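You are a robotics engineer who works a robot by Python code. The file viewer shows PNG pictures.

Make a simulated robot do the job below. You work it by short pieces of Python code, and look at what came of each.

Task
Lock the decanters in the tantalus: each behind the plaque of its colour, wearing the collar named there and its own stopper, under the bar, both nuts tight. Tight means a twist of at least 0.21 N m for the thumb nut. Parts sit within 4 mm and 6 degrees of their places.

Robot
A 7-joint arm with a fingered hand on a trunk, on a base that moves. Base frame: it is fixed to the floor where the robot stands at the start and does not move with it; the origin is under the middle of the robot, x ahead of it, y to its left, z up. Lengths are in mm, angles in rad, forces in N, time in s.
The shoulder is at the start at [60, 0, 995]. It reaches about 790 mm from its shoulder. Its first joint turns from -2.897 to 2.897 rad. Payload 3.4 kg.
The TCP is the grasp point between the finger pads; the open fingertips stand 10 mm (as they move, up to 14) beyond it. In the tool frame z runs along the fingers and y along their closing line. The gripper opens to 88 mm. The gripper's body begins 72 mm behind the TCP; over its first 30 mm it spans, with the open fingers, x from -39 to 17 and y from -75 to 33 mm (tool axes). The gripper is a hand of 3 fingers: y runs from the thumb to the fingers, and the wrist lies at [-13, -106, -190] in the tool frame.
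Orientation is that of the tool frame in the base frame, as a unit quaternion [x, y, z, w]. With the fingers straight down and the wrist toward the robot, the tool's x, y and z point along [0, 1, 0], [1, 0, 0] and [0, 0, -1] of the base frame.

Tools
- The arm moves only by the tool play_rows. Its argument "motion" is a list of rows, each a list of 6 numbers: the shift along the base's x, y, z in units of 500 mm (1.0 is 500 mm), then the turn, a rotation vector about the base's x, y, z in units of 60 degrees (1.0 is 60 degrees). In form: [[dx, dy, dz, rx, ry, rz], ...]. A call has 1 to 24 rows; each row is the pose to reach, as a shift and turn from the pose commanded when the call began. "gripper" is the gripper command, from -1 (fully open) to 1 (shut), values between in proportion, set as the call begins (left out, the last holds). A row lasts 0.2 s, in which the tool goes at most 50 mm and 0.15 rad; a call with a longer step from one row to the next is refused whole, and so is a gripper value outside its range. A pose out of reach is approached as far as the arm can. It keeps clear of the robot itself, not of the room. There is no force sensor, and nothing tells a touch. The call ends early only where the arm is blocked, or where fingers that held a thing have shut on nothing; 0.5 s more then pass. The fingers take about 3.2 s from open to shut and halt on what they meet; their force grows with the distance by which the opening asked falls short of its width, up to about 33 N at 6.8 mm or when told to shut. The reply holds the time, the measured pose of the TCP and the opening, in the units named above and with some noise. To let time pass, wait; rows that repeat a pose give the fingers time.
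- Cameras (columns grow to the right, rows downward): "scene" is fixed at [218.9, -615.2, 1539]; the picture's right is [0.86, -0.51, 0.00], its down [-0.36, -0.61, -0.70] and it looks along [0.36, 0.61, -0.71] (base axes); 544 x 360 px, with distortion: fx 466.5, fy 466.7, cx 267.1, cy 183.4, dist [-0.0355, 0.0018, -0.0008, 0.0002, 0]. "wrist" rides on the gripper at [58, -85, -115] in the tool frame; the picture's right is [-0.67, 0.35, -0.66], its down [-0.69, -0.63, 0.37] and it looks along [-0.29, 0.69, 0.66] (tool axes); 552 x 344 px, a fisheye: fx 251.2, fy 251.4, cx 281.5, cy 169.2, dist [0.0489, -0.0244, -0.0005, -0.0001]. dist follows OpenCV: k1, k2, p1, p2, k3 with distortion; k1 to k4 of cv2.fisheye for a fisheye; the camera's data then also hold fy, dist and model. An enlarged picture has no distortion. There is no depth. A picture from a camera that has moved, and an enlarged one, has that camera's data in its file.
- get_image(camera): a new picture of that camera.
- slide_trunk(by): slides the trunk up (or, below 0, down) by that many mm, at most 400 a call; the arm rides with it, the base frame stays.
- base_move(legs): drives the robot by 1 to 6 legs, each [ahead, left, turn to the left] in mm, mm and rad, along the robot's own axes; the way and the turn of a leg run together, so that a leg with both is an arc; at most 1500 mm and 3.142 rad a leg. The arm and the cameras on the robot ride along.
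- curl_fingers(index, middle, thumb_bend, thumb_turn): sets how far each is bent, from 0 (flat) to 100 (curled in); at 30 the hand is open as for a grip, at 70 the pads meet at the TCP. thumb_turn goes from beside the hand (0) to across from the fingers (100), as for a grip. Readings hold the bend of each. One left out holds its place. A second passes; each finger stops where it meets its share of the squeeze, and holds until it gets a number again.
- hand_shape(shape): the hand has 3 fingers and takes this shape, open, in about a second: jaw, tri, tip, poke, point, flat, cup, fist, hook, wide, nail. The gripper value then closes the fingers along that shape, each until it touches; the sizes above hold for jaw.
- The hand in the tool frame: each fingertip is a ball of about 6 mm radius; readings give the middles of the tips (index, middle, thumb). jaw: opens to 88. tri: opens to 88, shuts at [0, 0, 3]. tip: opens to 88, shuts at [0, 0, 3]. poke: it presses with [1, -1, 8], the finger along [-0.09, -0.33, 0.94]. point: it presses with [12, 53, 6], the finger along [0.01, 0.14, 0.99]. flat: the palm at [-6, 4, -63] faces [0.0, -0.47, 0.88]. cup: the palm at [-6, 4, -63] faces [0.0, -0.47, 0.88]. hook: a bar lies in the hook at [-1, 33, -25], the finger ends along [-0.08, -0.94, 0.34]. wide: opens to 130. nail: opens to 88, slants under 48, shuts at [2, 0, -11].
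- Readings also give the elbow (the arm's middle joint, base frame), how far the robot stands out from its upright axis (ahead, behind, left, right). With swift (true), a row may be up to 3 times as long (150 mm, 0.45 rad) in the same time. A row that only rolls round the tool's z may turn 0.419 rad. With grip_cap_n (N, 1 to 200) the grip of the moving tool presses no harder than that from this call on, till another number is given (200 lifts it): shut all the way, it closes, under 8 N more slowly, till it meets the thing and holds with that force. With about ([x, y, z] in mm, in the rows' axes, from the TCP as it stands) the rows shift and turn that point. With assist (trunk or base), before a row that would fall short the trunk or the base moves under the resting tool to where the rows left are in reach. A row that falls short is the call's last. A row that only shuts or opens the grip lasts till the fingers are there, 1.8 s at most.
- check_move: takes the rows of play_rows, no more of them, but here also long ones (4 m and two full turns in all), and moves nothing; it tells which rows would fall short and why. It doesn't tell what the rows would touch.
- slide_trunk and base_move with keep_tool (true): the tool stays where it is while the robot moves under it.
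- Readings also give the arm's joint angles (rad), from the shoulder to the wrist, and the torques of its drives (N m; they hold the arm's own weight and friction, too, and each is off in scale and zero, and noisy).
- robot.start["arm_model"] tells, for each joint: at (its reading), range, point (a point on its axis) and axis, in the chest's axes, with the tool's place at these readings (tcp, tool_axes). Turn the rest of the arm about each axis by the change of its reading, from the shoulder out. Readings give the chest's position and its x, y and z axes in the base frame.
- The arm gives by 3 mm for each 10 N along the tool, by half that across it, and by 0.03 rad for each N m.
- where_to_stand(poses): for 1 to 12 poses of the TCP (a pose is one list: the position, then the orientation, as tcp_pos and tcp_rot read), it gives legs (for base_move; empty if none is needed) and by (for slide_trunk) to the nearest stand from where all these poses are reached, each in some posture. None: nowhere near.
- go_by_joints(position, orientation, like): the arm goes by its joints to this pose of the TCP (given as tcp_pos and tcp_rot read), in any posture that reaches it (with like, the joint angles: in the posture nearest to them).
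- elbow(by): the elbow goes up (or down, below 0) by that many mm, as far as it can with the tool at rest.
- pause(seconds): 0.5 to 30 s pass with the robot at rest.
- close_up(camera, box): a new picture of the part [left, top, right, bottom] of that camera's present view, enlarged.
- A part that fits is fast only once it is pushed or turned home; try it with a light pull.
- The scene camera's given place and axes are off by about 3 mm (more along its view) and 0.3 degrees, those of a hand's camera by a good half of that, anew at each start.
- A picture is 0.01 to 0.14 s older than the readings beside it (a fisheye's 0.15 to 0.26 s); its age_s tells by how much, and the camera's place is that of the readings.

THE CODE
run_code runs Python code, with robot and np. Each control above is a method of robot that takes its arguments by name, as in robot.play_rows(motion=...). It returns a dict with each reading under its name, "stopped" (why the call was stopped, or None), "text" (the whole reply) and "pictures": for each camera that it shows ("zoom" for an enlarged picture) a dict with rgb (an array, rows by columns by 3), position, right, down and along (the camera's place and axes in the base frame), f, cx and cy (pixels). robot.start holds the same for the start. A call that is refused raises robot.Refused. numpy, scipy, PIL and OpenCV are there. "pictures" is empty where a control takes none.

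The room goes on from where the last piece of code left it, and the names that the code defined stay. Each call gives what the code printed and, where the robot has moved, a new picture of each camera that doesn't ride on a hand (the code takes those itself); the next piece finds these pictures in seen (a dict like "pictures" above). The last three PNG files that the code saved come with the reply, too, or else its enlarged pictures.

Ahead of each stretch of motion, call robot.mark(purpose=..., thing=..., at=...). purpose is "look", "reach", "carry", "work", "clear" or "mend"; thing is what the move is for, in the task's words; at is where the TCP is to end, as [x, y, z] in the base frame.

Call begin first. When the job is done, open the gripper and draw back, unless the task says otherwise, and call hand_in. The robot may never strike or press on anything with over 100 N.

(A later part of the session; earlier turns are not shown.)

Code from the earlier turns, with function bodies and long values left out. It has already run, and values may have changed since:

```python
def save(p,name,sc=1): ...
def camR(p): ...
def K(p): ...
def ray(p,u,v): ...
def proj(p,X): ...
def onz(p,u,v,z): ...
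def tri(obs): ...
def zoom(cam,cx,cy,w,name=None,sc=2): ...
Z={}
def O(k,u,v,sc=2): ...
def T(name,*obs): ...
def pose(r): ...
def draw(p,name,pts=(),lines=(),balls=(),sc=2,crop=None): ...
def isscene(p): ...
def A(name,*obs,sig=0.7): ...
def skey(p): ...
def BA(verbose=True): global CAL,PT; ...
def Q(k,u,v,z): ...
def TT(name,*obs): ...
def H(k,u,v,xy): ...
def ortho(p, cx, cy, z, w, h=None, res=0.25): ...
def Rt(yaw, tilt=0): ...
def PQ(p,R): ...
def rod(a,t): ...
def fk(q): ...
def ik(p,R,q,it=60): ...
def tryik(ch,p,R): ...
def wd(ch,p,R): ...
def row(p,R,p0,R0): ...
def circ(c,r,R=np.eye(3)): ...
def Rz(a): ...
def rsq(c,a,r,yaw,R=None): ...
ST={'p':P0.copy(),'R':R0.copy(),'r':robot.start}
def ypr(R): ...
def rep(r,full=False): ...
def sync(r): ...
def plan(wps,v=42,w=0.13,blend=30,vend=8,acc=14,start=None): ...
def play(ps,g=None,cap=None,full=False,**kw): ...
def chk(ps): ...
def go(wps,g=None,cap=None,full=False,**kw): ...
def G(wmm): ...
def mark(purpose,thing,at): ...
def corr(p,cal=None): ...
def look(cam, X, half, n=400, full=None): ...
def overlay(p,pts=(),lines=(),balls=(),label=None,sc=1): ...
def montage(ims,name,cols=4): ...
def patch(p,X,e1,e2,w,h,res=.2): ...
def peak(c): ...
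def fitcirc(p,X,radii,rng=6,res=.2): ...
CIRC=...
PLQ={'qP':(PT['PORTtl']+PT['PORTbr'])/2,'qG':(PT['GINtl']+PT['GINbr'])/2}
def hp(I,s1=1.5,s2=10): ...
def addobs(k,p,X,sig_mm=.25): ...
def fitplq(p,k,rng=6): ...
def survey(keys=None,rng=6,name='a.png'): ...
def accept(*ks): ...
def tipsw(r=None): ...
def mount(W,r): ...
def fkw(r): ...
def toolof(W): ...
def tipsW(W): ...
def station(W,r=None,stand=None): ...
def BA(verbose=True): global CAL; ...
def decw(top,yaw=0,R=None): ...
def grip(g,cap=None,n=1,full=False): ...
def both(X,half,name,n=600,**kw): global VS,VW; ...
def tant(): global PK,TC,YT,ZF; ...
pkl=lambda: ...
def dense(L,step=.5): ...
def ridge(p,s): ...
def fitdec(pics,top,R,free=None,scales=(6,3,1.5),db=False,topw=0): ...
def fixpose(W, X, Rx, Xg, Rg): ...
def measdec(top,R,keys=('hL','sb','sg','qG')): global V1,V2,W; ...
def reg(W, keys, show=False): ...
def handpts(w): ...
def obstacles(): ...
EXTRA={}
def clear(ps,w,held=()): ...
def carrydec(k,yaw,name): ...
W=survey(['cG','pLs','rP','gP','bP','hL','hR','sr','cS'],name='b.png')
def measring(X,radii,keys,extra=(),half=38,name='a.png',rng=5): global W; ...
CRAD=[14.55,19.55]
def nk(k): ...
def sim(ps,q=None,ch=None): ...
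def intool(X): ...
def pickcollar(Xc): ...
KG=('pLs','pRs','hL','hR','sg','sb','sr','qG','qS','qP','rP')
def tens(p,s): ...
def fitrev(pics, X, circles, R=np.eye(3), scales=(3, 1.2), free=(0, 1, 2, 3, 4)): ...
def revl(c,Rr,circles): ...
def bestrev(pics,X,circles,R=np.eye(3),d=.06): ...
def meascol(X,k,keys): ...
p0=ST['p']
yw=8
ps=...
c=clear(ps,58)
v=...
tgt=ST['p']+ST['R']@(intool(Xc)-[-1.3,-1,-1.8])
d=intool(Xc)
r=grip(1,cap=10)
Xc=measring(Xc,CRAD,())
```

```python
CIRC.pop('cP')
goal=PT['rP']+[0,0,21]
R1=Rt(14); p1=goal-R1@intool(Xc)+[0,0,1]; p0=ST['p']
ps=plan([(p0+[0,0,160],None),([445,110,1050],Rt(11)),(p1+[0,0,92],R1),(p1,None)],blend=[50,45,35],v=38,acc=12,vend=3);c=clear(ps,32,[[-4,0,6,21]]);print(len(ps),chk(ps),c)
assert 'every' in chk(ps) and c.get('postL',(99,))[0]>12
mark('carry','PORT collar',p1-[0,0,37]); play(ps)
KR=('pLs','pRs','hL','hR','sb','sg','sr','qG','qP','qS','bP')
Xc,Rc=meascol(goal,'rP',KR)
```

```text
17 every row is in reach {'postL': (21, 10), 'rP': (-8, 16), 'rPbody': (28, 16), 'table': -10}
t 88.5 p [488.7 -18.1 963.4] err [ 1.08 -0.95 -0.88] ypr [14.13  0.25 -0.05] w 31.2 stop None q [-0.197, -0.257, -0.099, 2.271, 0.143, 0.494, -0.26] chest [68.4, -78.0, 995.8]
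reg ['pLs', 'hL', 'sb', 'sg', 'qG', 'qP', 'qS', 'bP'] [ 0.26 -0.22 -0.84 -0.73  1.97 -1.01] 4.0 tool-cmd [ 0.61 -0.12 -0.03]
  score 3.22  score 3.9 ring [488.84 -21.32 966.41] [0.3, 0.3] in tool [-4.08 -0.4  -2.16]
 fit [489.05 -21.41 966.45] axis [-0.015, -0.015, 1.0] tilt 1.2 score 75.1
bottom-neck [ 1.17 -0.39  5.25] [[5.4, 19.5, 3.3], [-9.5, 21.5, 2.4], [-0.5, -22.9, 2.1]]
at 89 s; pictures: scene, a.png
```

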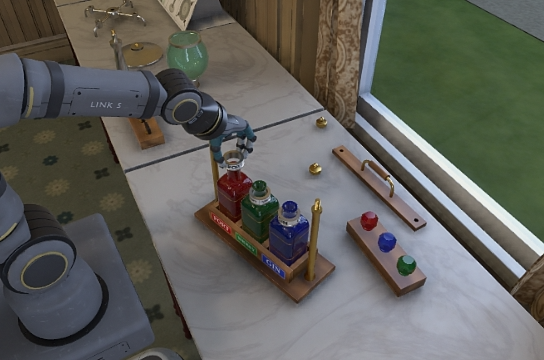

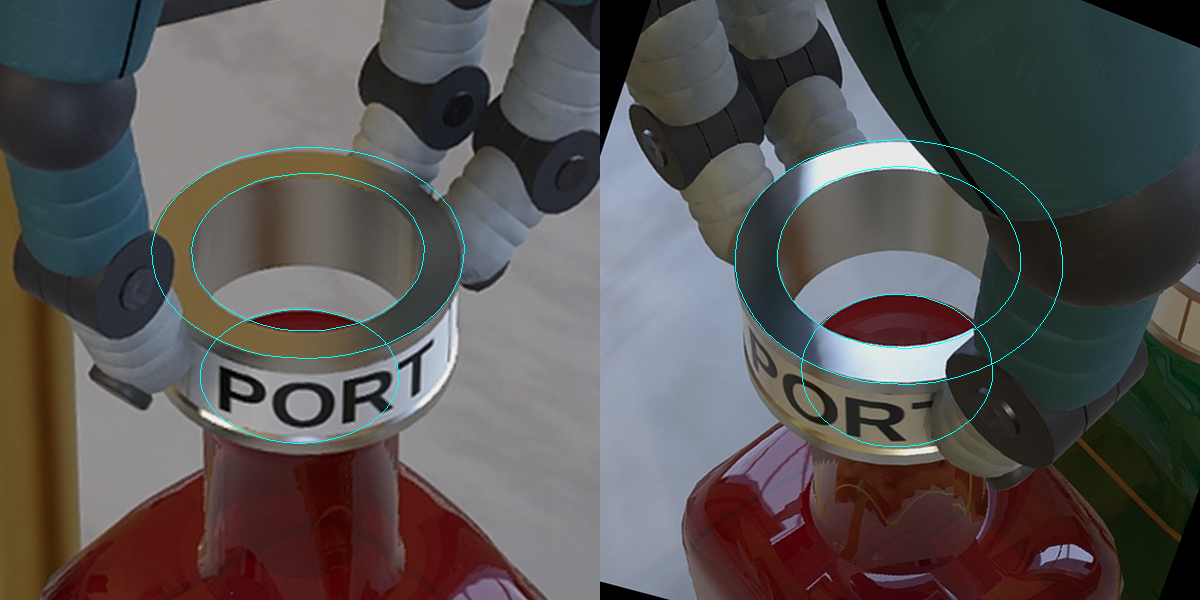

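```python
p0=ST['p'];d=np.array([-.9,.5,0])
play([(p0+d-[0,0,dz],ST['R']) for dz in (2,4.5,6)])
Xc,Rc=meascol(Xc+d-[0,0,6],'rP',KR); b=Xc-16*Rc[:,2]-PT['rP']
if np.linalg.norm(b[:2])<1:
    p0=ST['p'];D=b[2]+32.3
    play([(p0-[b[0]*.7,b[1]*.7,dz*D/30.6],ST['R']) for dz in (1,3,6,11,17,23,28,30.6)])
    Xc,Rc=meascol(PT['rP']-[0,0,16],'rP',KR);print(ST['r']['joint torques'])
for k in ('sr','sb','sg'): Z[k+'s']=look('scene',PT[k]-[0,0,18],30,400);Z[k+'w']=look('wrist',PT[k]-[0,0,18],30,400,W)
STP=[(0,9.9,'all'),(-9,16.5,'all'),(-20,16.5,'all'),(-29,9.9,'all'),(-35.7,11,'all')]
montage([overlay(Z[k+c],lines=revl(PT[k],np.eye(3),STP) if k=='sb' else []) for c in 'sw' for k in ('sr','sb','sg') if Z[k+c] is not None],'b.png',3)
```

```text
t 89.5 p [487.9 -16.8 955.6] err [ 1.18 -0.15 -2.68] ypr [14.13  0.25 -0.05] w 31.2 stop None q [-0.199, -0.253, -0.098, 2.29, 0.147, 0.469, -0.26] chest [68.4, -78.0, 995.8]
reg ['pLs', 'hL', 'sb', 'sg', 'bP'] [-0.41  0.1  -1.05  0.27  0.75  0.09] 2.0 tool-cmd [ 0.39  0.34 -1.23]
  score 3.31  score 3.55 ring [487.29 -20.32 959.7 ] [0.3, 0.3] in tool [-3.93 -0.8  -2.65]
 fit [487.48 -20.3  959.7 ] axis [-0.005, -0.02, 1.0] tilt 1.2 score 77.7
bottom-neck [-0.57  0.8  -1.5 ] [[5.4, 19.5, 3.3], [-9.5, 21.5, 2.4], [-0.5, -22.9, 2.1]]
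t 91.3 p [488.4 -16.2 925.3] err [ 1.28  1.   -2.18] ypr [14.13  0.16  0.02] w 31.2 stop None q [-0.223, -0.197, -0.124, 2.344, 0.192, 0.36, -0.311] chest [68.2, -78.0, 995.8]
reg ['pLs', 'hL', 'sb', 'sg', 'bP'] [ 0.36 -0.13 -1.33 -0.46  0.97 -0.18] 2.5 tool-cmd [ 0.87  0.97 -0.05]
  score 2.37  score 2.8 ring [487.95 -20.19 930.25] [0.4, 0.4] in tool [-3.83 -0.99 -2.82]
 fit [487.82 -20.06 930.5 ] axis [-0.003, -0.044, 0.999] tilt 2.5 score 50.1
bottom-neck [ -0.25   1.42 -30.68] [[5.4, 19.5, 3.3], [-9.5, 21.5, 2.4], [-0.5, -22.9, 2.1]]
[-0.67, -2.15, -0.27, -3.04, 0.1, -0.12, 0.03]
at 91 s; pictures: scene, a.png, b.png
```

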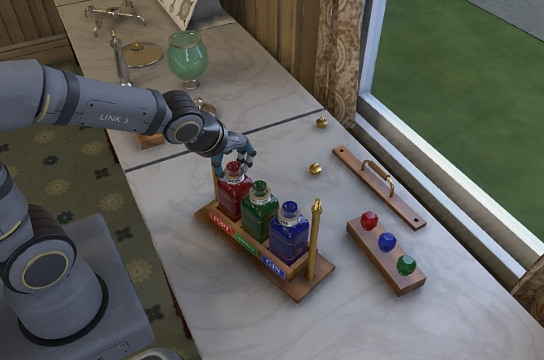

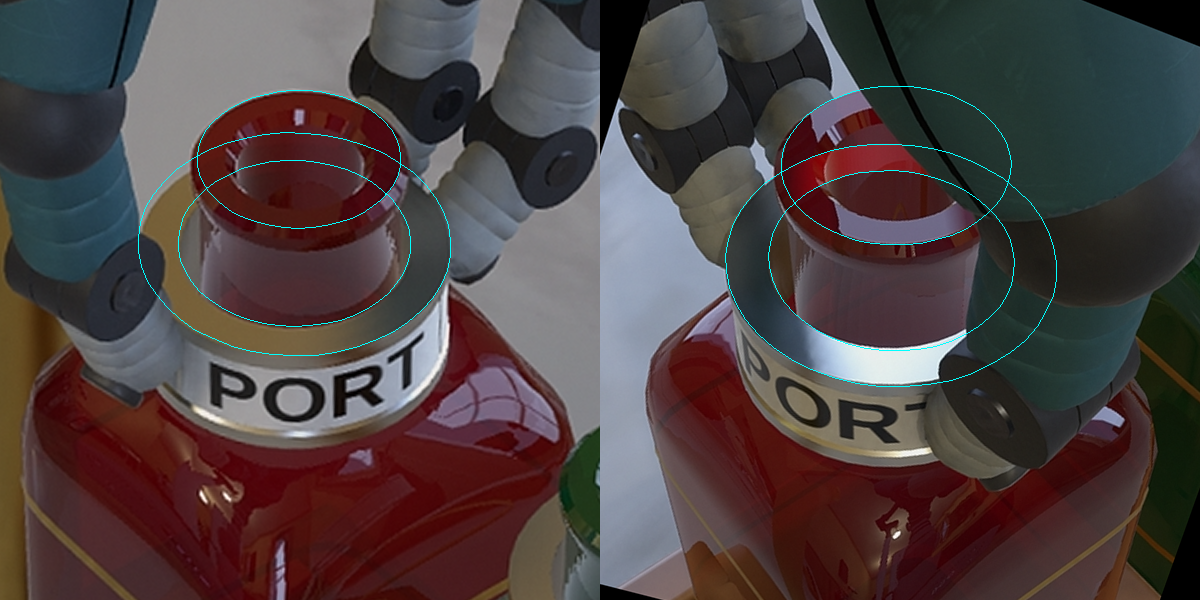

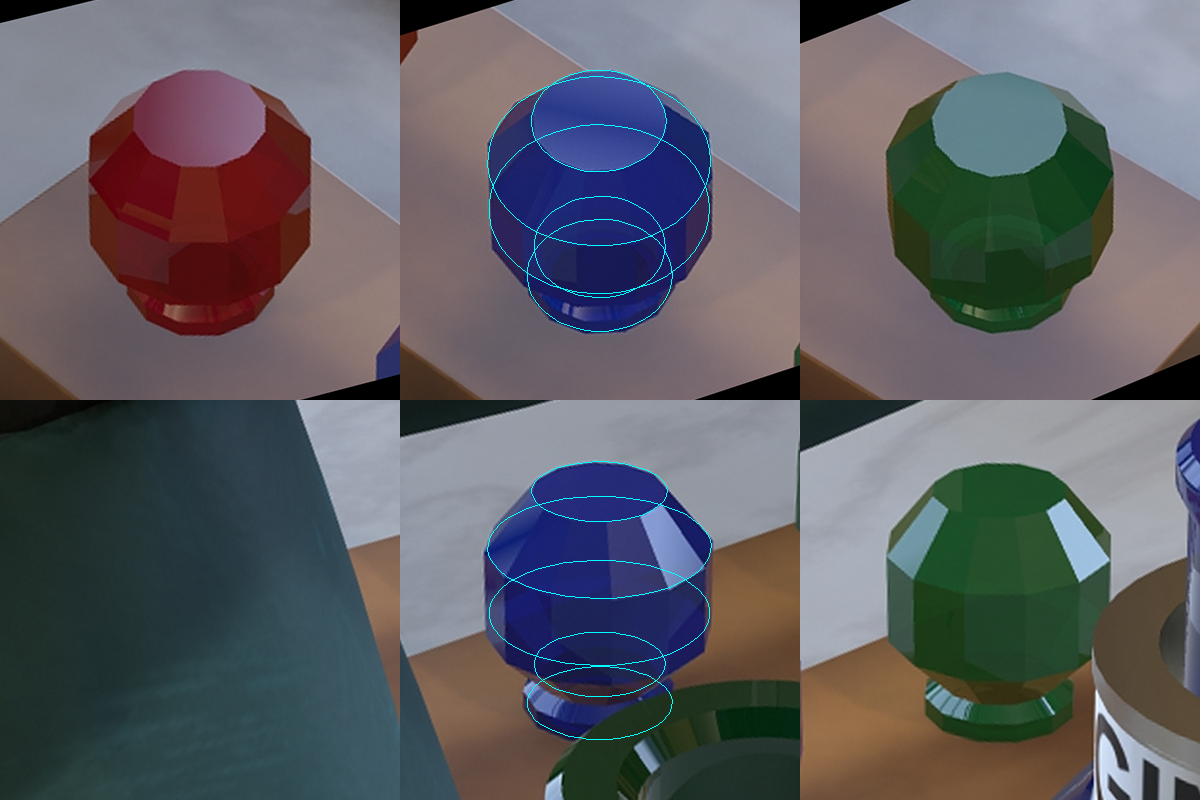

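```python
mark('clear','PORT collar',ST['p']+[0,0,50])
grip(G(56))
r=ST['r']; ch=np.array(r['chest position']); _,_,P,AXs=fk(r['joint angles']); P=P+ch
def armballs(P,AXs):
    B=[(P[4]*(1-a)+P[5]*a,36) for a in np.linspace(0,1,8)]+[(P[5]+s*22*AXs[5],42) for s in (-1,1)]+[(P[6],42),(P[3],55)]
    return B
Sn=robot.get_image(camera='scene')['pictures']['scene']
HP=handpts(56); pp,RR=pose(r)
montage([overlay(Sn,balls=armballs(P,AXs)+[(pp+RR@h[:3],h[3]) for h in HP[-8:-4]],sc=2.5)],'a.png')
def armclear(ch,p,R,q=None):
    q,e,P=tryik(np.array(ch,float),p,R) if q is None else ik(np.array(p)-ch,R,q,16); _,_,P,AXs=fk(q); P=P+ch; out=[]
    B=armballs(P,AXs)+[(np.array(p)+R@h[:3],h[3]) for h in handpts(50)[[-1,-8,-7]]]
    for k in ('pL','pR'):
        out.append(int(min(np.hypot(np.linalg.norm((c-PT[k])[:2]),max(0,c[2]-PT[k][2]))-rad-6 for c,rad in B)))
    return out,q,e
for zc in (996,1096):
  for k in ('sr','sb','sg'):
    print(zc,k,[(yw,min(armclear([68,-78,zc],PT[k]-[0,0,12],Rt(yw))[0]),int(wd([68,-78,zc],PT[k]-[0,0,12],Rt(yw)))) for yw in (-60,-45,-30,-15,0,15,30)])
```

```text
t 92.6 p [486.8 -15.6 925.2] err [-0.32  1.6  -2.28] ypr [14.13  0.25 -0.05] w 54.1 stop None q [-0.225, -0.195, -0.126, 2.346, 0.194, 0.358, -0.314] chest [68.4, -78.0, 995.8]
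996 sr [(-60, 95, 509), (-45, 67, 490), (-30, 38, 479), (-15, 13, 476), (0, 3, 482), (15, 6, 496), (30, 11, 516)]
996 sb [(-60, 55, 510), (-45, 31, 494), (-30, 11, 486), (-15, 1, 486), (0, 11, 495), (15, 27, 512), (30, 24, 535)]
996 sg [(-60, 19, 518), (-45, 8, 505), (-30, 11, 500), (-15, 27, 504), (0, 40, 516), (15, 43, 535), (30, 60, 559)]
1096 sr [(-60, 96, 514), (-45, 69, 495), (-30, 39, 484), (-15, 13, 481), (0, 2, 487), (15, 12, 501), (30, 21, 521)]
1096 sb [(-60, 59, 515), (-45, 32, 499), (-30, 12, 491), (-15, 6, 491), (0, 16, 500), (15, 27, 517), (30, 24, 539)]
1096 sg [(-60, 29, 523), (-45, 18, 510), (-30, 19, 505), (-15, 33, 508), (0, 40, 520), (15, 43, 539), (30, 60, 563)]
at 93 s; pictures: scene, a.png
```

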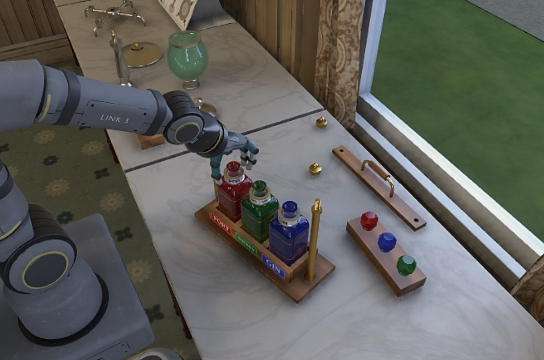

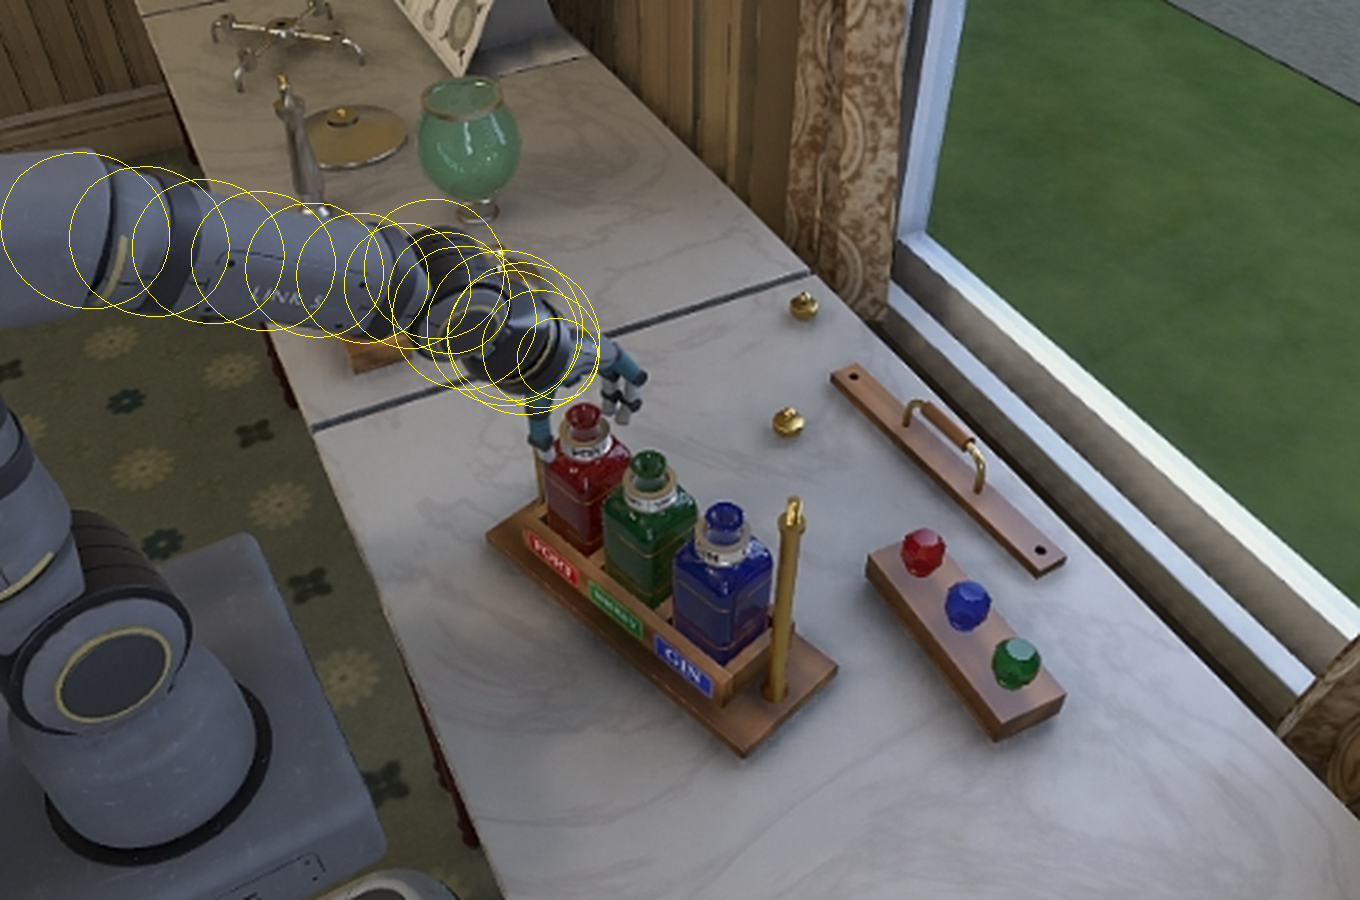

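```python
def pathclear(ps):
    q=np.array(ST['r']['joint angles']); ch=np.array(ST['r']['chest position']); m=[]
    for p,R in ps:
        q,e,P=ik(p-ch,R,q,16); _,_,P,AXs=fk(q); B=armballs(P+ch,AXs)
        m.append([min(np.hypot(np.linalg.norm((c-PT[k])[:2]),max(0,c[2]-PT[k][2]))-rad-6 for c,rad in B) for k in ('pL','pR')])
    return np.min(m,0).round()
def safe(ps,w,held=(),lim=12):
    c=clear(ps,w,held);a=pathclear(ps);t=chk(ps);print(len(ps),t,c,'arm',a)
    assert 'every' in t and min(c.get(k,(99,))[0] for k in ('postL','postR'))>lim and a.min()>lim+6
yw=-35; tgt=PT['sr']+Rz(yw)@[0,2,22]
ps=plan([(ST['p']+[0,0,65],Rt(14)),([620,-105,985],Rt(-15)),(np.r_[tgt[:2],930],Rt(yw)),(tgt,None)],blend=[25,60,40],v=38,acc=12,vend=5);safe(ps,56)
mark('reach','red stopper',tgt-[0,0,34]); play(ps)
Xs=measring(PT['sr'],[9.9],('sr','sb','sg','hR'));print(Xs-PT['sr'],toolof(W)[0]-ST['p'])
```

```text
14 every row is in reach {'rP': (12, 0), 'rPbody': (11, 0), 'table': 75} arm [65. 64.]
t 95.9 p [ 702.9 -184.2  865.1] err [ 0.64 -0.48 -0.69] ypr [-34.72  -0.1   -0.31] w 54.4 stop None q [-0.063, 0.719, -0.262, 1.36, -0.272, 0.524, 0.717] chest [68.5, -79.1, 994.9]
reg ['sr', 'hR'] [ 0.76  0.18  0.28 -0.31  0.93  0.21] 1.3 tool-cmd [ 0.73 -1.41 -0.79]
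  score 4.73  score 3.66 ring [ 701.14 -185.34  843.87] [0.0, 0.0] in tool [-1.22 -1.48 21.12]
[0.02 0.03 0.08] [ 0.73 -1.41 -0.79]
at 96 s; pictures: scene, a.png
```

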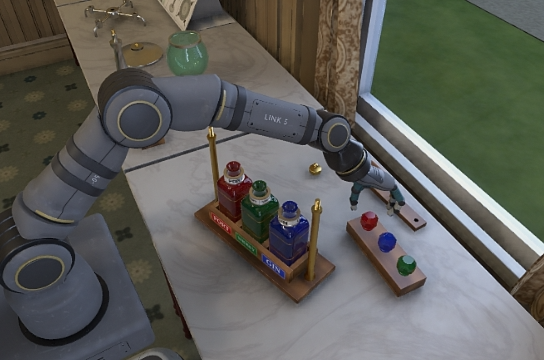

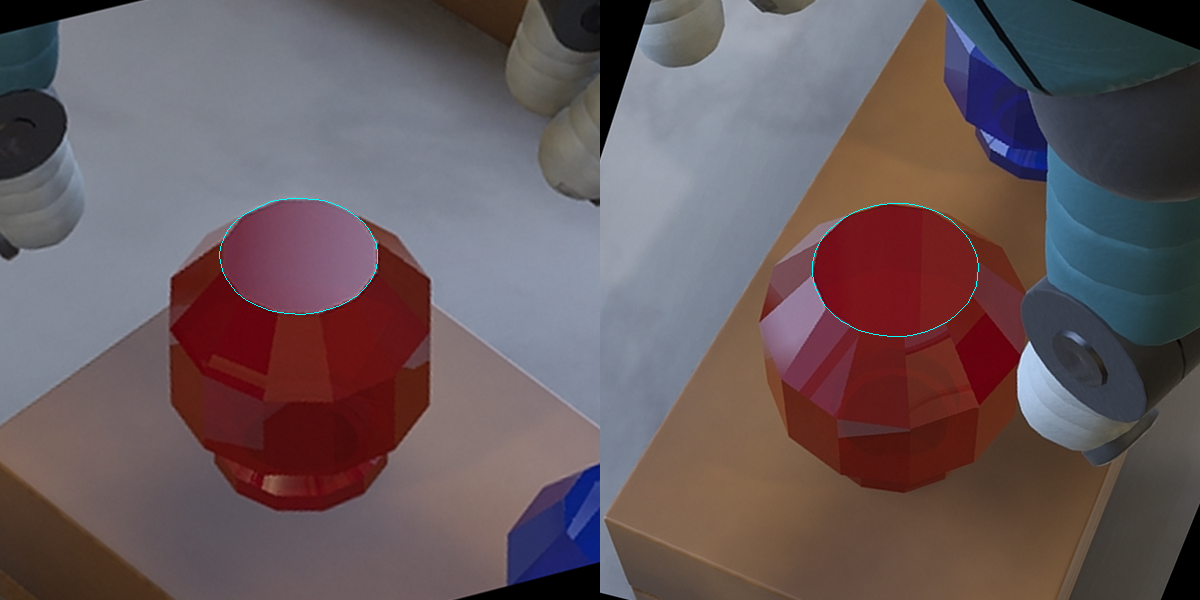

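```python
def pickstop(k,Xs,keys):
    tgt=ST['p']+ST['R']@(intool(Xs)-[-2,-.7,-13])
    play(plan([(tgt,None)],v=15,acc=8,vend=3))
    Xs=measring(Xs,[9.9],keys,name='b.png')
    d=intool(Xs); assert -4.2<d[0]<0 and abs(d[1]+1)<2.5 and -15.5<d[2]<-10.5
    r=grip(1,cap=10);print(r['fingertips']); CIRC.pop(k)
    return measring(Xs,[9.9],[x for x in keys if x!=k])
Xs=pickstop('sr',Xs,('sr','sb','sg','hR'))
```

```text
t 97.1 p [ 703.  -183.3  829.7] err [ 0.93 -0.67 -1.97] ypr [-34.72   0.    -0.26] w 54.4 stop None q [-0.079, 0.784, -0.283, 1.382, -0.279, 0.447, 0.757] chest [68.6, -79.1, 994.9]
reg ['hR'] [ 1.78  0.    0.06 -0.01  0.59  0.11] 1.9 tool-cmd [ 0.62 -2.32 -0.87]
  score 4.64  score 2.82 ring [ 701.16 -185.41  843.95] [0.1, 0.1] in tool [ -1.28  -0.95 -13.15]
t 98.9 p [ 703.  -183.3  829.8] err [ 0.93 -0.67 -1.87] ypr [-34.72   0.    -0.26] w 27.2 stop None q [-0.079, 0.782, -0.283, 1.382, -0.279, 0.447, 0.757] chest [68.5, -79.1, 994.9]
[[5.0, 17.9, 2.7], [-10.0, 18.9, 2.8], [-0.1, -20.4, 2.0]]
reg ['hR'] [ 0.69  0.32  0.1  -0.26  0.43  0.06] 0.6 tool-cmd [ 0.39 -1.59 -1.6 ]
  score 4.56  score 2.84 ring [ 700.61 -185.67  844.1 ] [0.1, 0.1] in tool [ -2.28  -0.66 -14.02]
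at 99 s; pictures: scene, b.png, a.png
```

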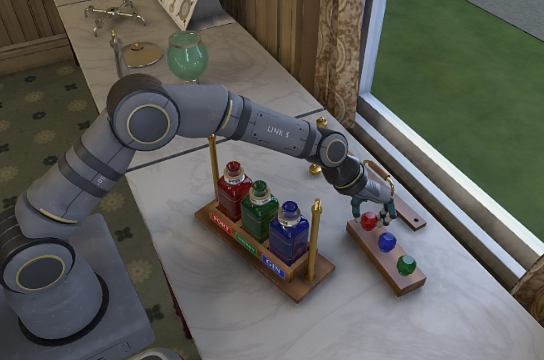

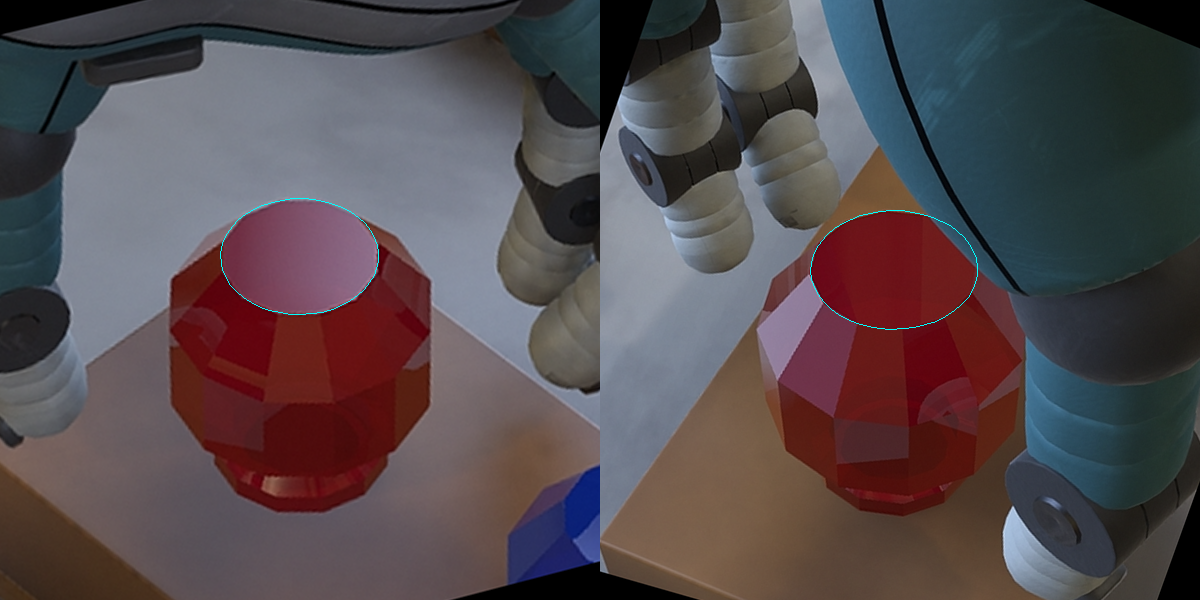

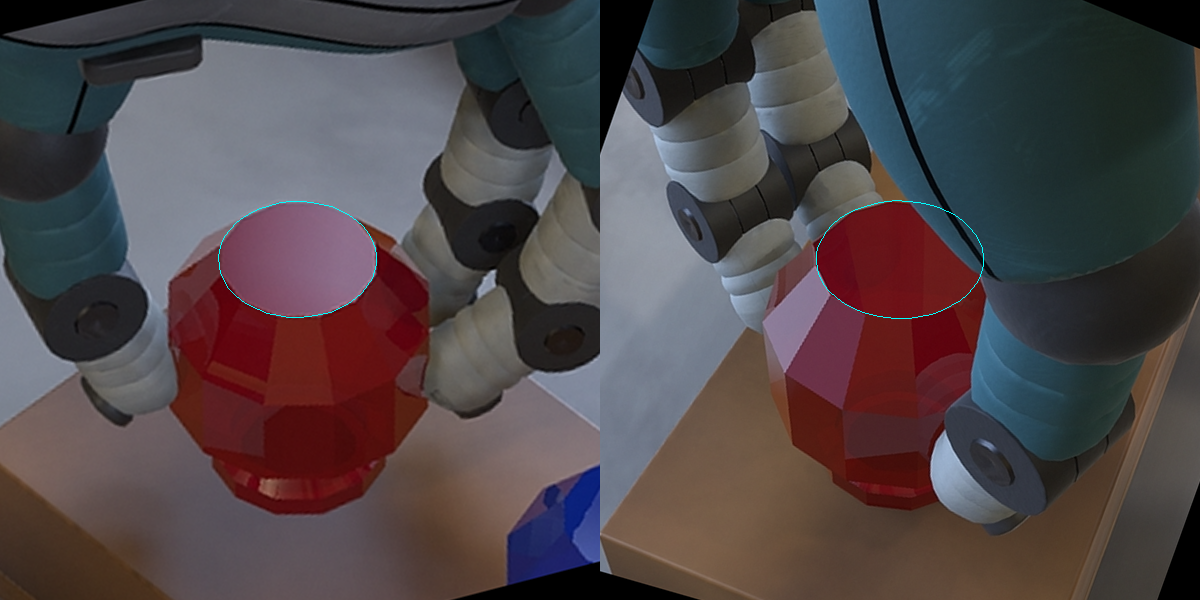

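```python
def carrystop(k,Xs,via,name):
    goal=PT[k]+[0,0,66]; R1=Rt(12); p1=goal-R1@intool(Xs)+[0,0,1]; p0=ST['p']; R0_=ST['R']
    ps=[(p0+[0,0,dz],R0_) for dz in (3,9,18,30)]
    ps+=plan([(p0+[0,0,130],None)]+via+[(p1+[0,0,22],R1),(p1,None)],blend=[70]+[60]*len(via)+[20],v=38,acc=16,vend=3,start=ps[-1])
    safe(ps,28,[[-2,0,2,18],[-2,0,38,10]])
    mark('carry',name,p1-[0,0,30]); play(ps); return goal
goal=carrystop('rP',Xs,[([610,-95,1020],Rt(-12))],'red stopper')
Xs=measring(goal,[9.9],KR+('rP',),name='b.png');print(Xs-PT['rP'])
both(goal-[0,0,38],42,'a.png',n=700,lines=[circ(Xs,9.9),circ(Xs-[0,0,35.7],11.3)]+nk('rP'));reg(W,KR+('rP',))
```

```text
17 every row is in reach {'rP': (5, 16), 'table': 4} arm [108.  52.]
t 102.7 p [489.9 -20.2 995.4] err [ 1.61 -1.79 -2.78] ypr [12.09  0.09 -0.07] w 26.1 stop None q [-0.157, -0.297, -0.058, 2.197, 0.094, 0.602, -0.175] chest [67.3, -78.0, 995.2]
Traceback (most recent call last):
  File "code55", line 9, in <module>
    Xs=measring(goal,[9.9],KR+('rP',),name='b.png');print(Xs-PT['rP'])
  File "code37", line 15, in measring
    if keys: reg(W,keys)
             ~~~^^^^^^^^
  File "code25", line 15, in reg
    try: p=look('wrist',PT[k],42 if k in PLQ else max(CIRC[k])+12,300,W)
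                                                      ~~~~^^^
KeyError: 'sr'
at 103 s; pictures: scene, b.png
```

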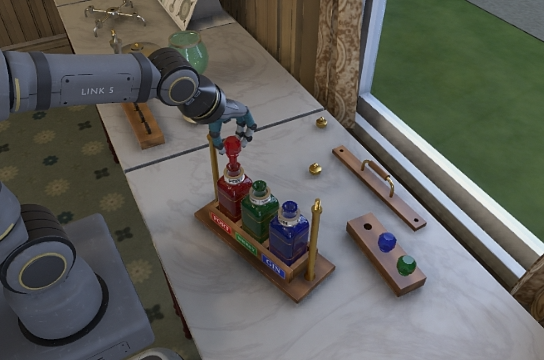

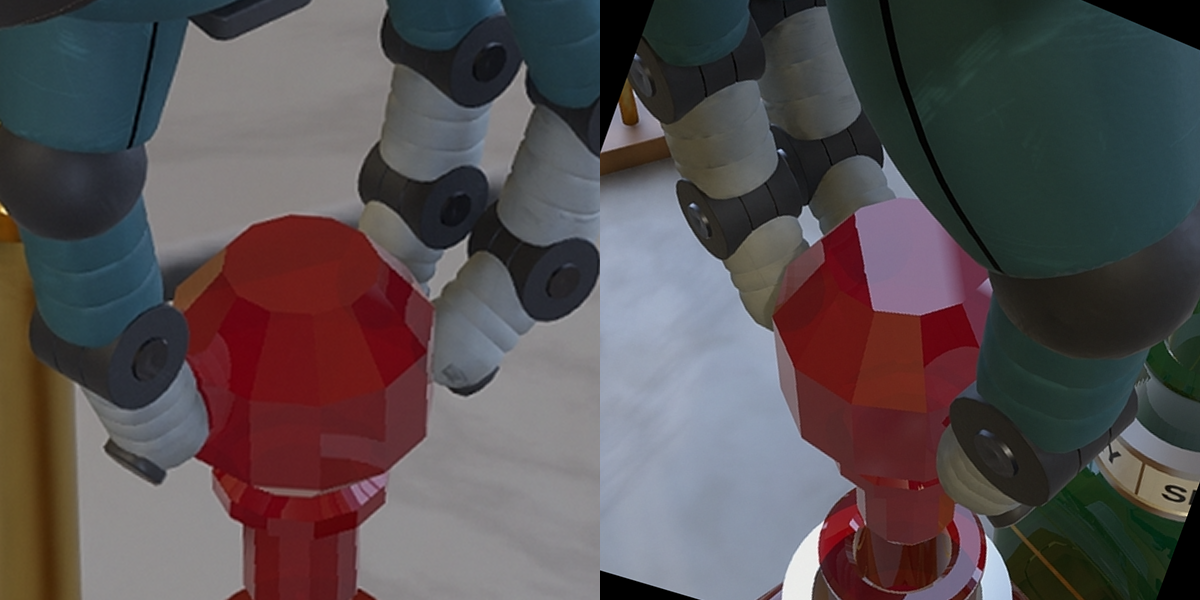

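```python
_reg=reg
def reg(W,keys,show=False): return _reg(W,[k for k in keys if k in CIRC or k in PLQ])
Xs=measring(goal,[9.9],KR+('rP','gP'),name='b.png');print(Xs-PT['rP'])
a=look('scene',goal-[0,0,38],42,700);b=look('wrist',goal-[0,0,38],42,700,W)
montage([overlay(p,lines=[circ(Xs,9.9),circ(Xs-[0,0,56],7.2)]+nk('rP')) for p in (a,b)],'a.png')
a2=look('scene',goal-[0,0,58],20,700);b2=look('wrist',goal-[0,0,58],20,700,W)
montage([overlay(p) for p in (a2,b2)],'b.png')
```

```text
reg ['pLs', 'pRs', 'hL', 'sb', 'sg', 'qG', 'qP', 'qS', 'bP'] [-1.19 -0.23 -1.06  1.16  2.38 -0.84] 7.7 tool-cmd [ 0.17 -0.69 -2.01]
  score 3.5  score 3.02 ring [ 488.23  -21.35 1009.56] [0.2, 0.2] in tool [ -2.16  -0.68 -13.39]
[ 0.1  -0.57 64.36]
at 103 s; pictures: a.png, b.png
```

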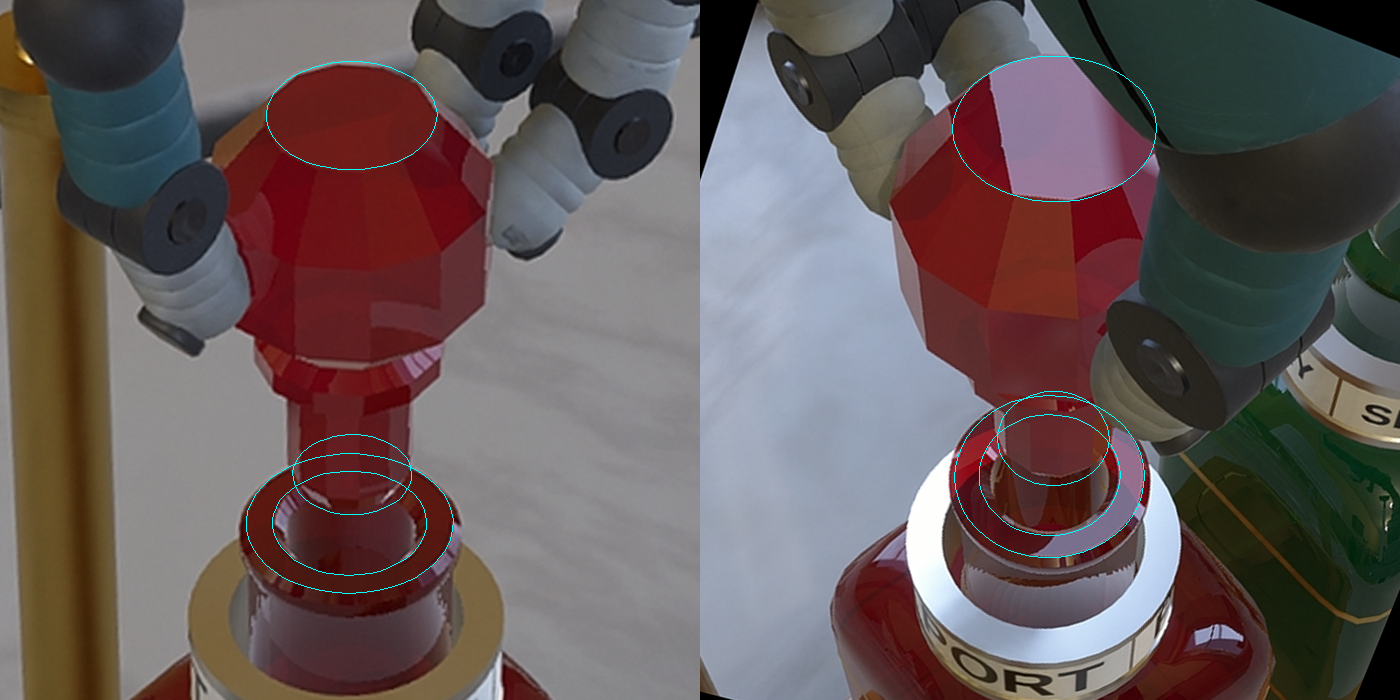

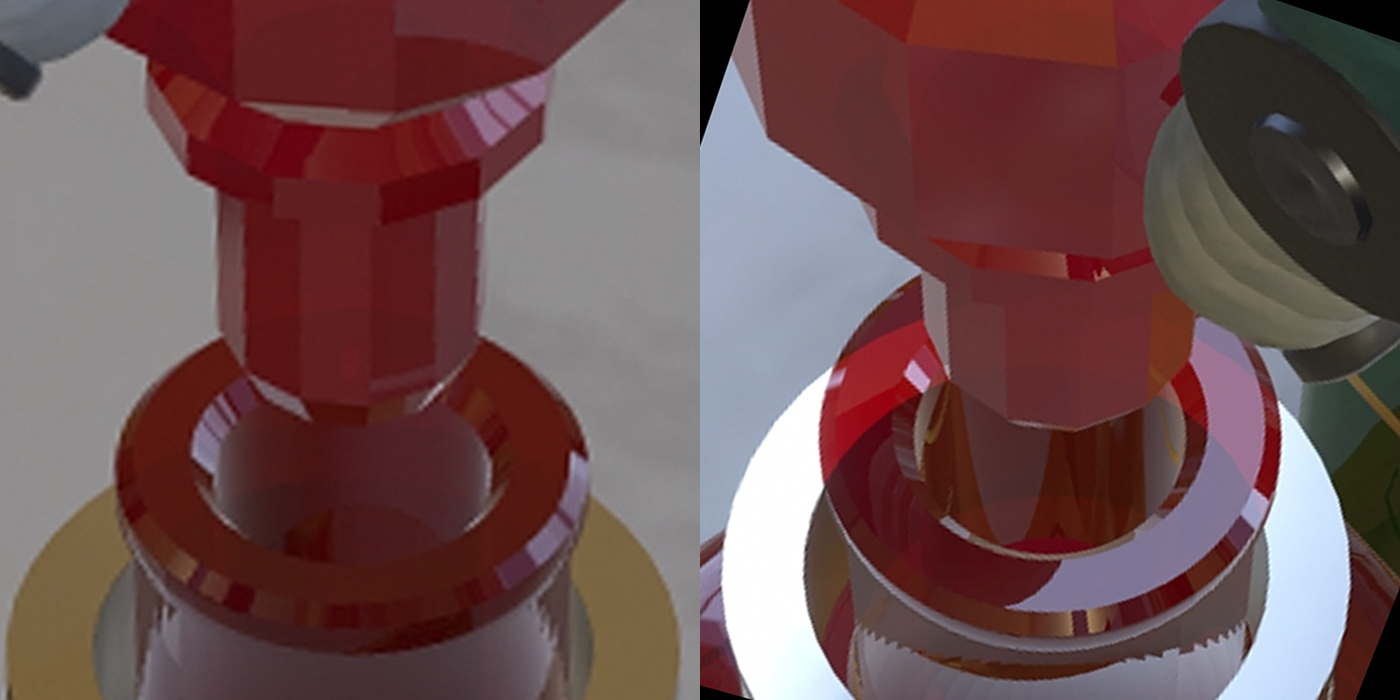

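```python
def seatstop(k,Xs,d,keys):
    p0=ST['p'];D=Xs[2]-PT[k][2]-35.7+1.8
    play([(p0+np.r_[d,-f*D],ST['R']) for f in (.12,.27,.42,.58,.75,.9,1)])
    X=measring(PT[k]+[0,0,35.7],[9.9],keys,extra=nk(k)[:1]);print(X-PT[k],ST['r']['joint torques'],ST['r']['fingertips']);return X
Xs=seatstop('rP',Xs,[.35,.4],KR)
```

```text
t 104.5 p [488.2 -18.1 966.8] err [-0.44 -0.09 -0.92] ypr [12.09  0.    0.  ] w 26.3 stop None q [-0.166, -0.264, -0.061, 2.264, 0.108, 0.501, -0.188] chest [67.1, -78.0, 995.2]
reg ['pLs', 'pRs', 'hL', 'sb', 'sg', 'qG', 'qP', 'qS', 'bP'] [-0.36 -0.29 -0.15  0.64  1.12 -1.08] 5.6 tool-cmd [ 0.14  0.19 -0.98]
  score 3.55  score 2.54 ring [488.   -19.81 981.07] [0.2, 0.2] in tool [ -1.77  -1.18 -14.34]
[-0.13  0.97 35.87] [-0.35, -1.98, 0.13, -3.84, 0.09, 0.0, 0.08] [[5.0, 17.9, 2.7], [-9.9, 17.5, 2.3], [0.3, -22.3, 1.0]]
at 105 s; pictures: scene, a.png
```

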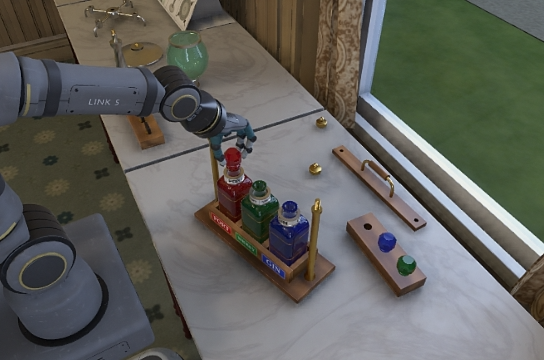

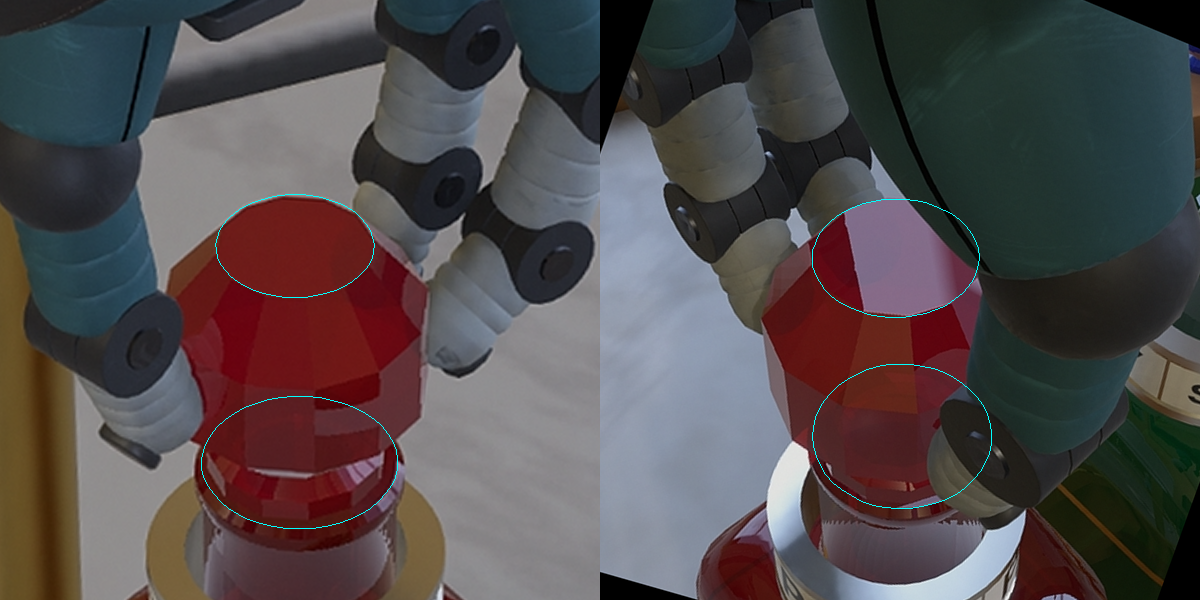

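```python
def placed(k,Xs):
    PT[k+'s']=Xs.copy(); EXTRA[k+'stop']=(Xs.copy(),17); KEYS.remove(k)
KEYS=['pLs','pRs','hL','hR','sb','sg','qG','qP','qS','bP','gP','rP']
placed('rP',Xs)
mark('clear','red stopper',ST['p']+[0,0,45]); grip(G(56))
yw=5; tgt=PT['sg']+Rz(yw)@[0,2,22]
ps=plan([(ST['p']+[0,0,55],Rt(12)),([640,-140,1015],Rt(8)),(np.r_[tgt[:2],960],Rt(yw)),(tgt,None)],blend=[22,70,50],v=40,acc=12,vend=5);safe(ps+[(tgt-[0,0,35],Rt(yw))],56)
mark('reach','green stopper',tgt-[0,0,35]); play(ps)
Xs=measring(PT['sg'],[9.9],('sb','sg','hR'),name='c.png');print(Xs-PT['sg'])
Xs=pickstop('sg',Xs,('sb','sg','hR'))
```

```text
t 105.9 p [488.9 -19.2 967.2] err [ 0.26 -1.19 -0.52] ypr [12.09  0.16  0.02] w 55.9 stop None q [-0.166, -0.262, -0.063, 2.264, 0.108, 0.501, -0.188] chest [67.3, -78.0, 995.2]
17 every row is in reach {'rP': (22, 0), 'rPstop': (8, 0), 'table': 40} arm [92. 45.]
t 109.6 p [ 692.8 -305.5  863.8] err [ 1.77 -2.53 -2.  ] ypr [5.11 0.16 0.01] w 56.5 stop None q [0.401, 0.885, -0.168, 1.065, 0.7, 0.747, -0.976] chest [68.6, -78.1, 995.7]
reg ['sb', 'sg', 'hR'] [ 0.09 -0.56 -0.06  0.47 -0.01 -0.12] 0.6 tool-cmd [ 2.02 -1.48 -1.5 ]
  score 3.62  score 3.93 ring [ 691.2  -304.95  843.7 ] [0.1, 0.1] in tool [-0.36 -1.85 20.6 ]
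[-0.01  0.01 -0.1 ]
t 110.8 p [ 691.5 -302.8  830.8] err [ 1.75 -1.37 -1.4 ] ypr [5.11 0.16 0.01] w 56.5 stop None q [0.417, 0.918, -0.129, 1.114, 0.724, 0.67, -1.035] chest [68.6, -78.1, 995.7]
reg ['sb', 'sg', 'hR'] [-0.54  0.75 -0.14 -0.04 -0.26 -0.24] 1.2 tool-cmd [ 1.39 -0.6  -2.05]
  score 1.72  score 3.06 ring [ 690.96 -304.81  844.07] [0.1, 0.1] in tool [ -2.7   -0.46 -13.92]
t 113.3 p [ 691.2 -302.3  830.6] err [ 1.45 -0.87 -1.6 ] ypr [5.11 0.16 0.01] w 27.3 stop None q [0.417, 0.915, -0.127, 1.119, 0.726, 0.667, -1.038] chest [68.8, -78.1, 995.7]
[[5.9, 17.9, 3.2], [-8.8, 17.7, 4.1], [-0.1, -23.2, 2.2]]
reg ['sb', 'hR'] [-0.19  1.01  0.01 -0.22 -0.03 -0.04] 0.9 tool-cmd [ 1.22 -0.6  -2.22]
  score 1.68  score 1.95 ring [ 688.74 -304.5   844.65] [0.1, 0.1] in tool [ -2.23  -2.47 -14.68]
at 113 s; pictures: scene, c.png, b.png, a.png
```

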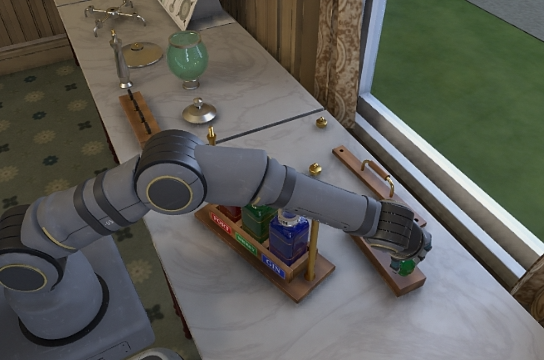

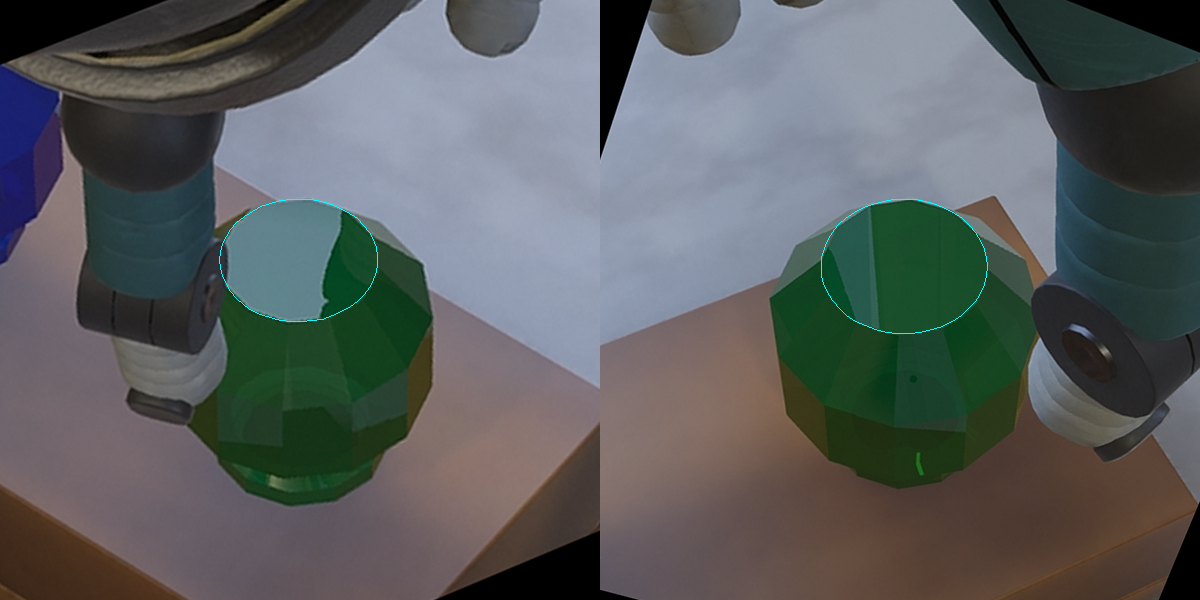

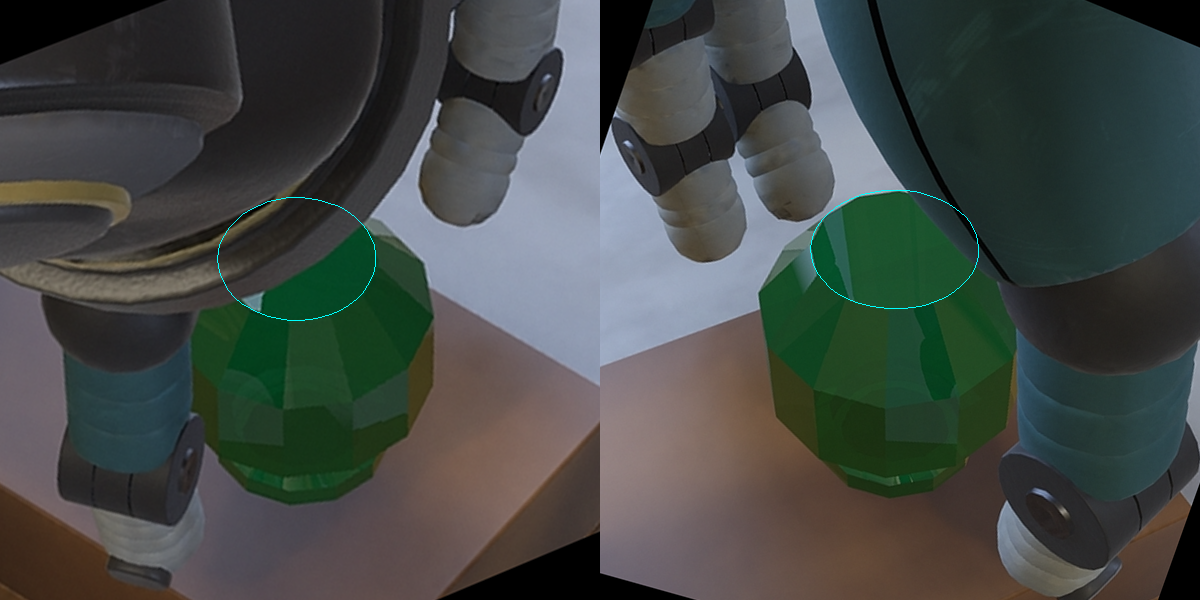

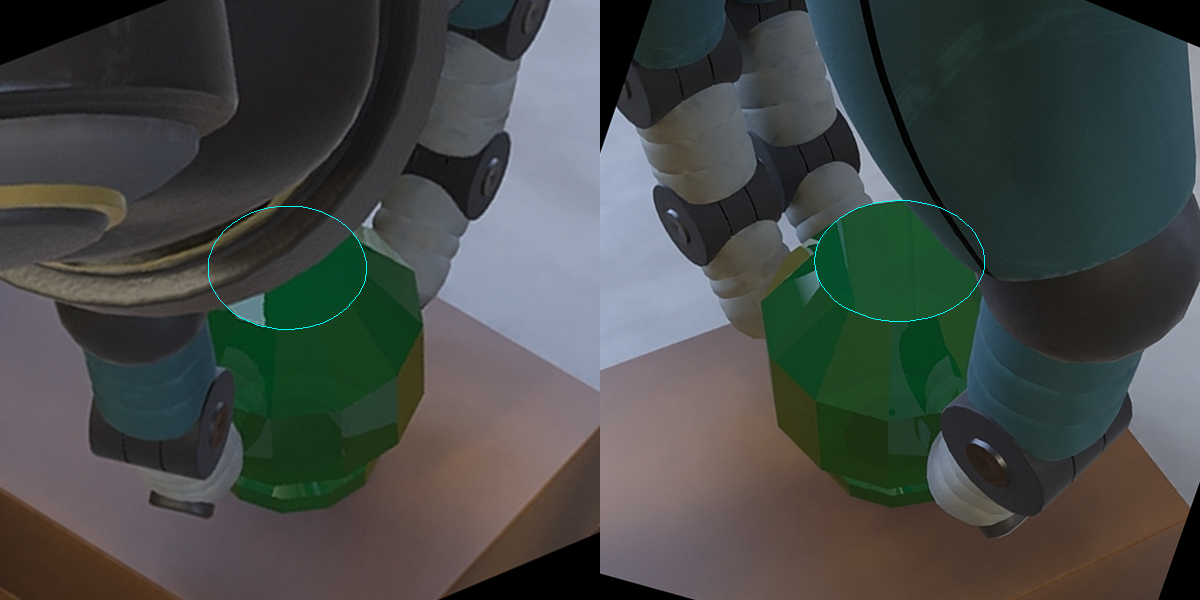

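```python
def carrystop(k,Xs,via,name):
    goal=PT[k]+[0,0,62]; R1=Rt(12); p1=goal-R1@intool(Xs)+[0,0,1.5]; p0=ST['p']; R0_=ST['R']
    ps=[(p0+[0,0,dz],R0_) for dz in (3,9,18,30)]
    ps+=plan([(p0+[0,0,130],None)]+via+[(p1+[0,0,26],R1),(p1,None)],blend=[70]+[60]*len(via)+[22],v=38,acc=16,vend=3,start=ps[-1])
    safe(ps,28,[[-2,0,2,18],[-2,0,33,9]])
    mark('carry',name,p1-[0,0,28]); play(ps); return goal
def viewplug(k,goal):
    global a2,b2
    Xs=measring(goal,[9.9],[x for x in KEYS if x!=k],name='b.png');print(Xs-PT[k])
    a2=look('scene',PT[k]+[0,0,8],20,700);b2=look('wrist',PT[k]+[0,0,8],20,700,W)
    montage([overlay(p,lines=nk(k)[:1]) for p in (a2,b2)],'a.png');return Xs
def plugd(us,uw):
    return -np.linalg.solve(np.array([a2['right'][:2],b2['right'][:2]]),np.array([us,uw])/17.5)
goal=carrystop('gP',Xs,[([655,-150,1020],Rt(9))],'green stopper')
Xs=viewplug('gP',goal)
```

```text
18 every row is in reach {'gP': (7, 17), 'table': 10} arm [146.  48.]
t 117.9 p [504.7 -86.  991. ] err [-1.86  1.85 -3.02] ypr [12.02  0.27 -0.22] w 26.2 stop None q [-0.079, -0.223, -0.204, 2.143, 0.272, 0.625, -0.52] chest [68.1, -77.7, 995.3]
reg ['pLs', 'pRs', 'hL'] [-1.76  0.65 -0.66  0.63  0.43 -0.68] 4.2 tool-cmd [-2.43  2.39 -3.76]
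  score 3.75  score 2.61 ring [ 503.8   -89.18 1003.67] [0.0, 0.0] in tool [ -3.61  -1.14 -13.4 ]
[-0.81  1.36 58.47]
at 118 s; pictures: scene, b.png, a.png
```

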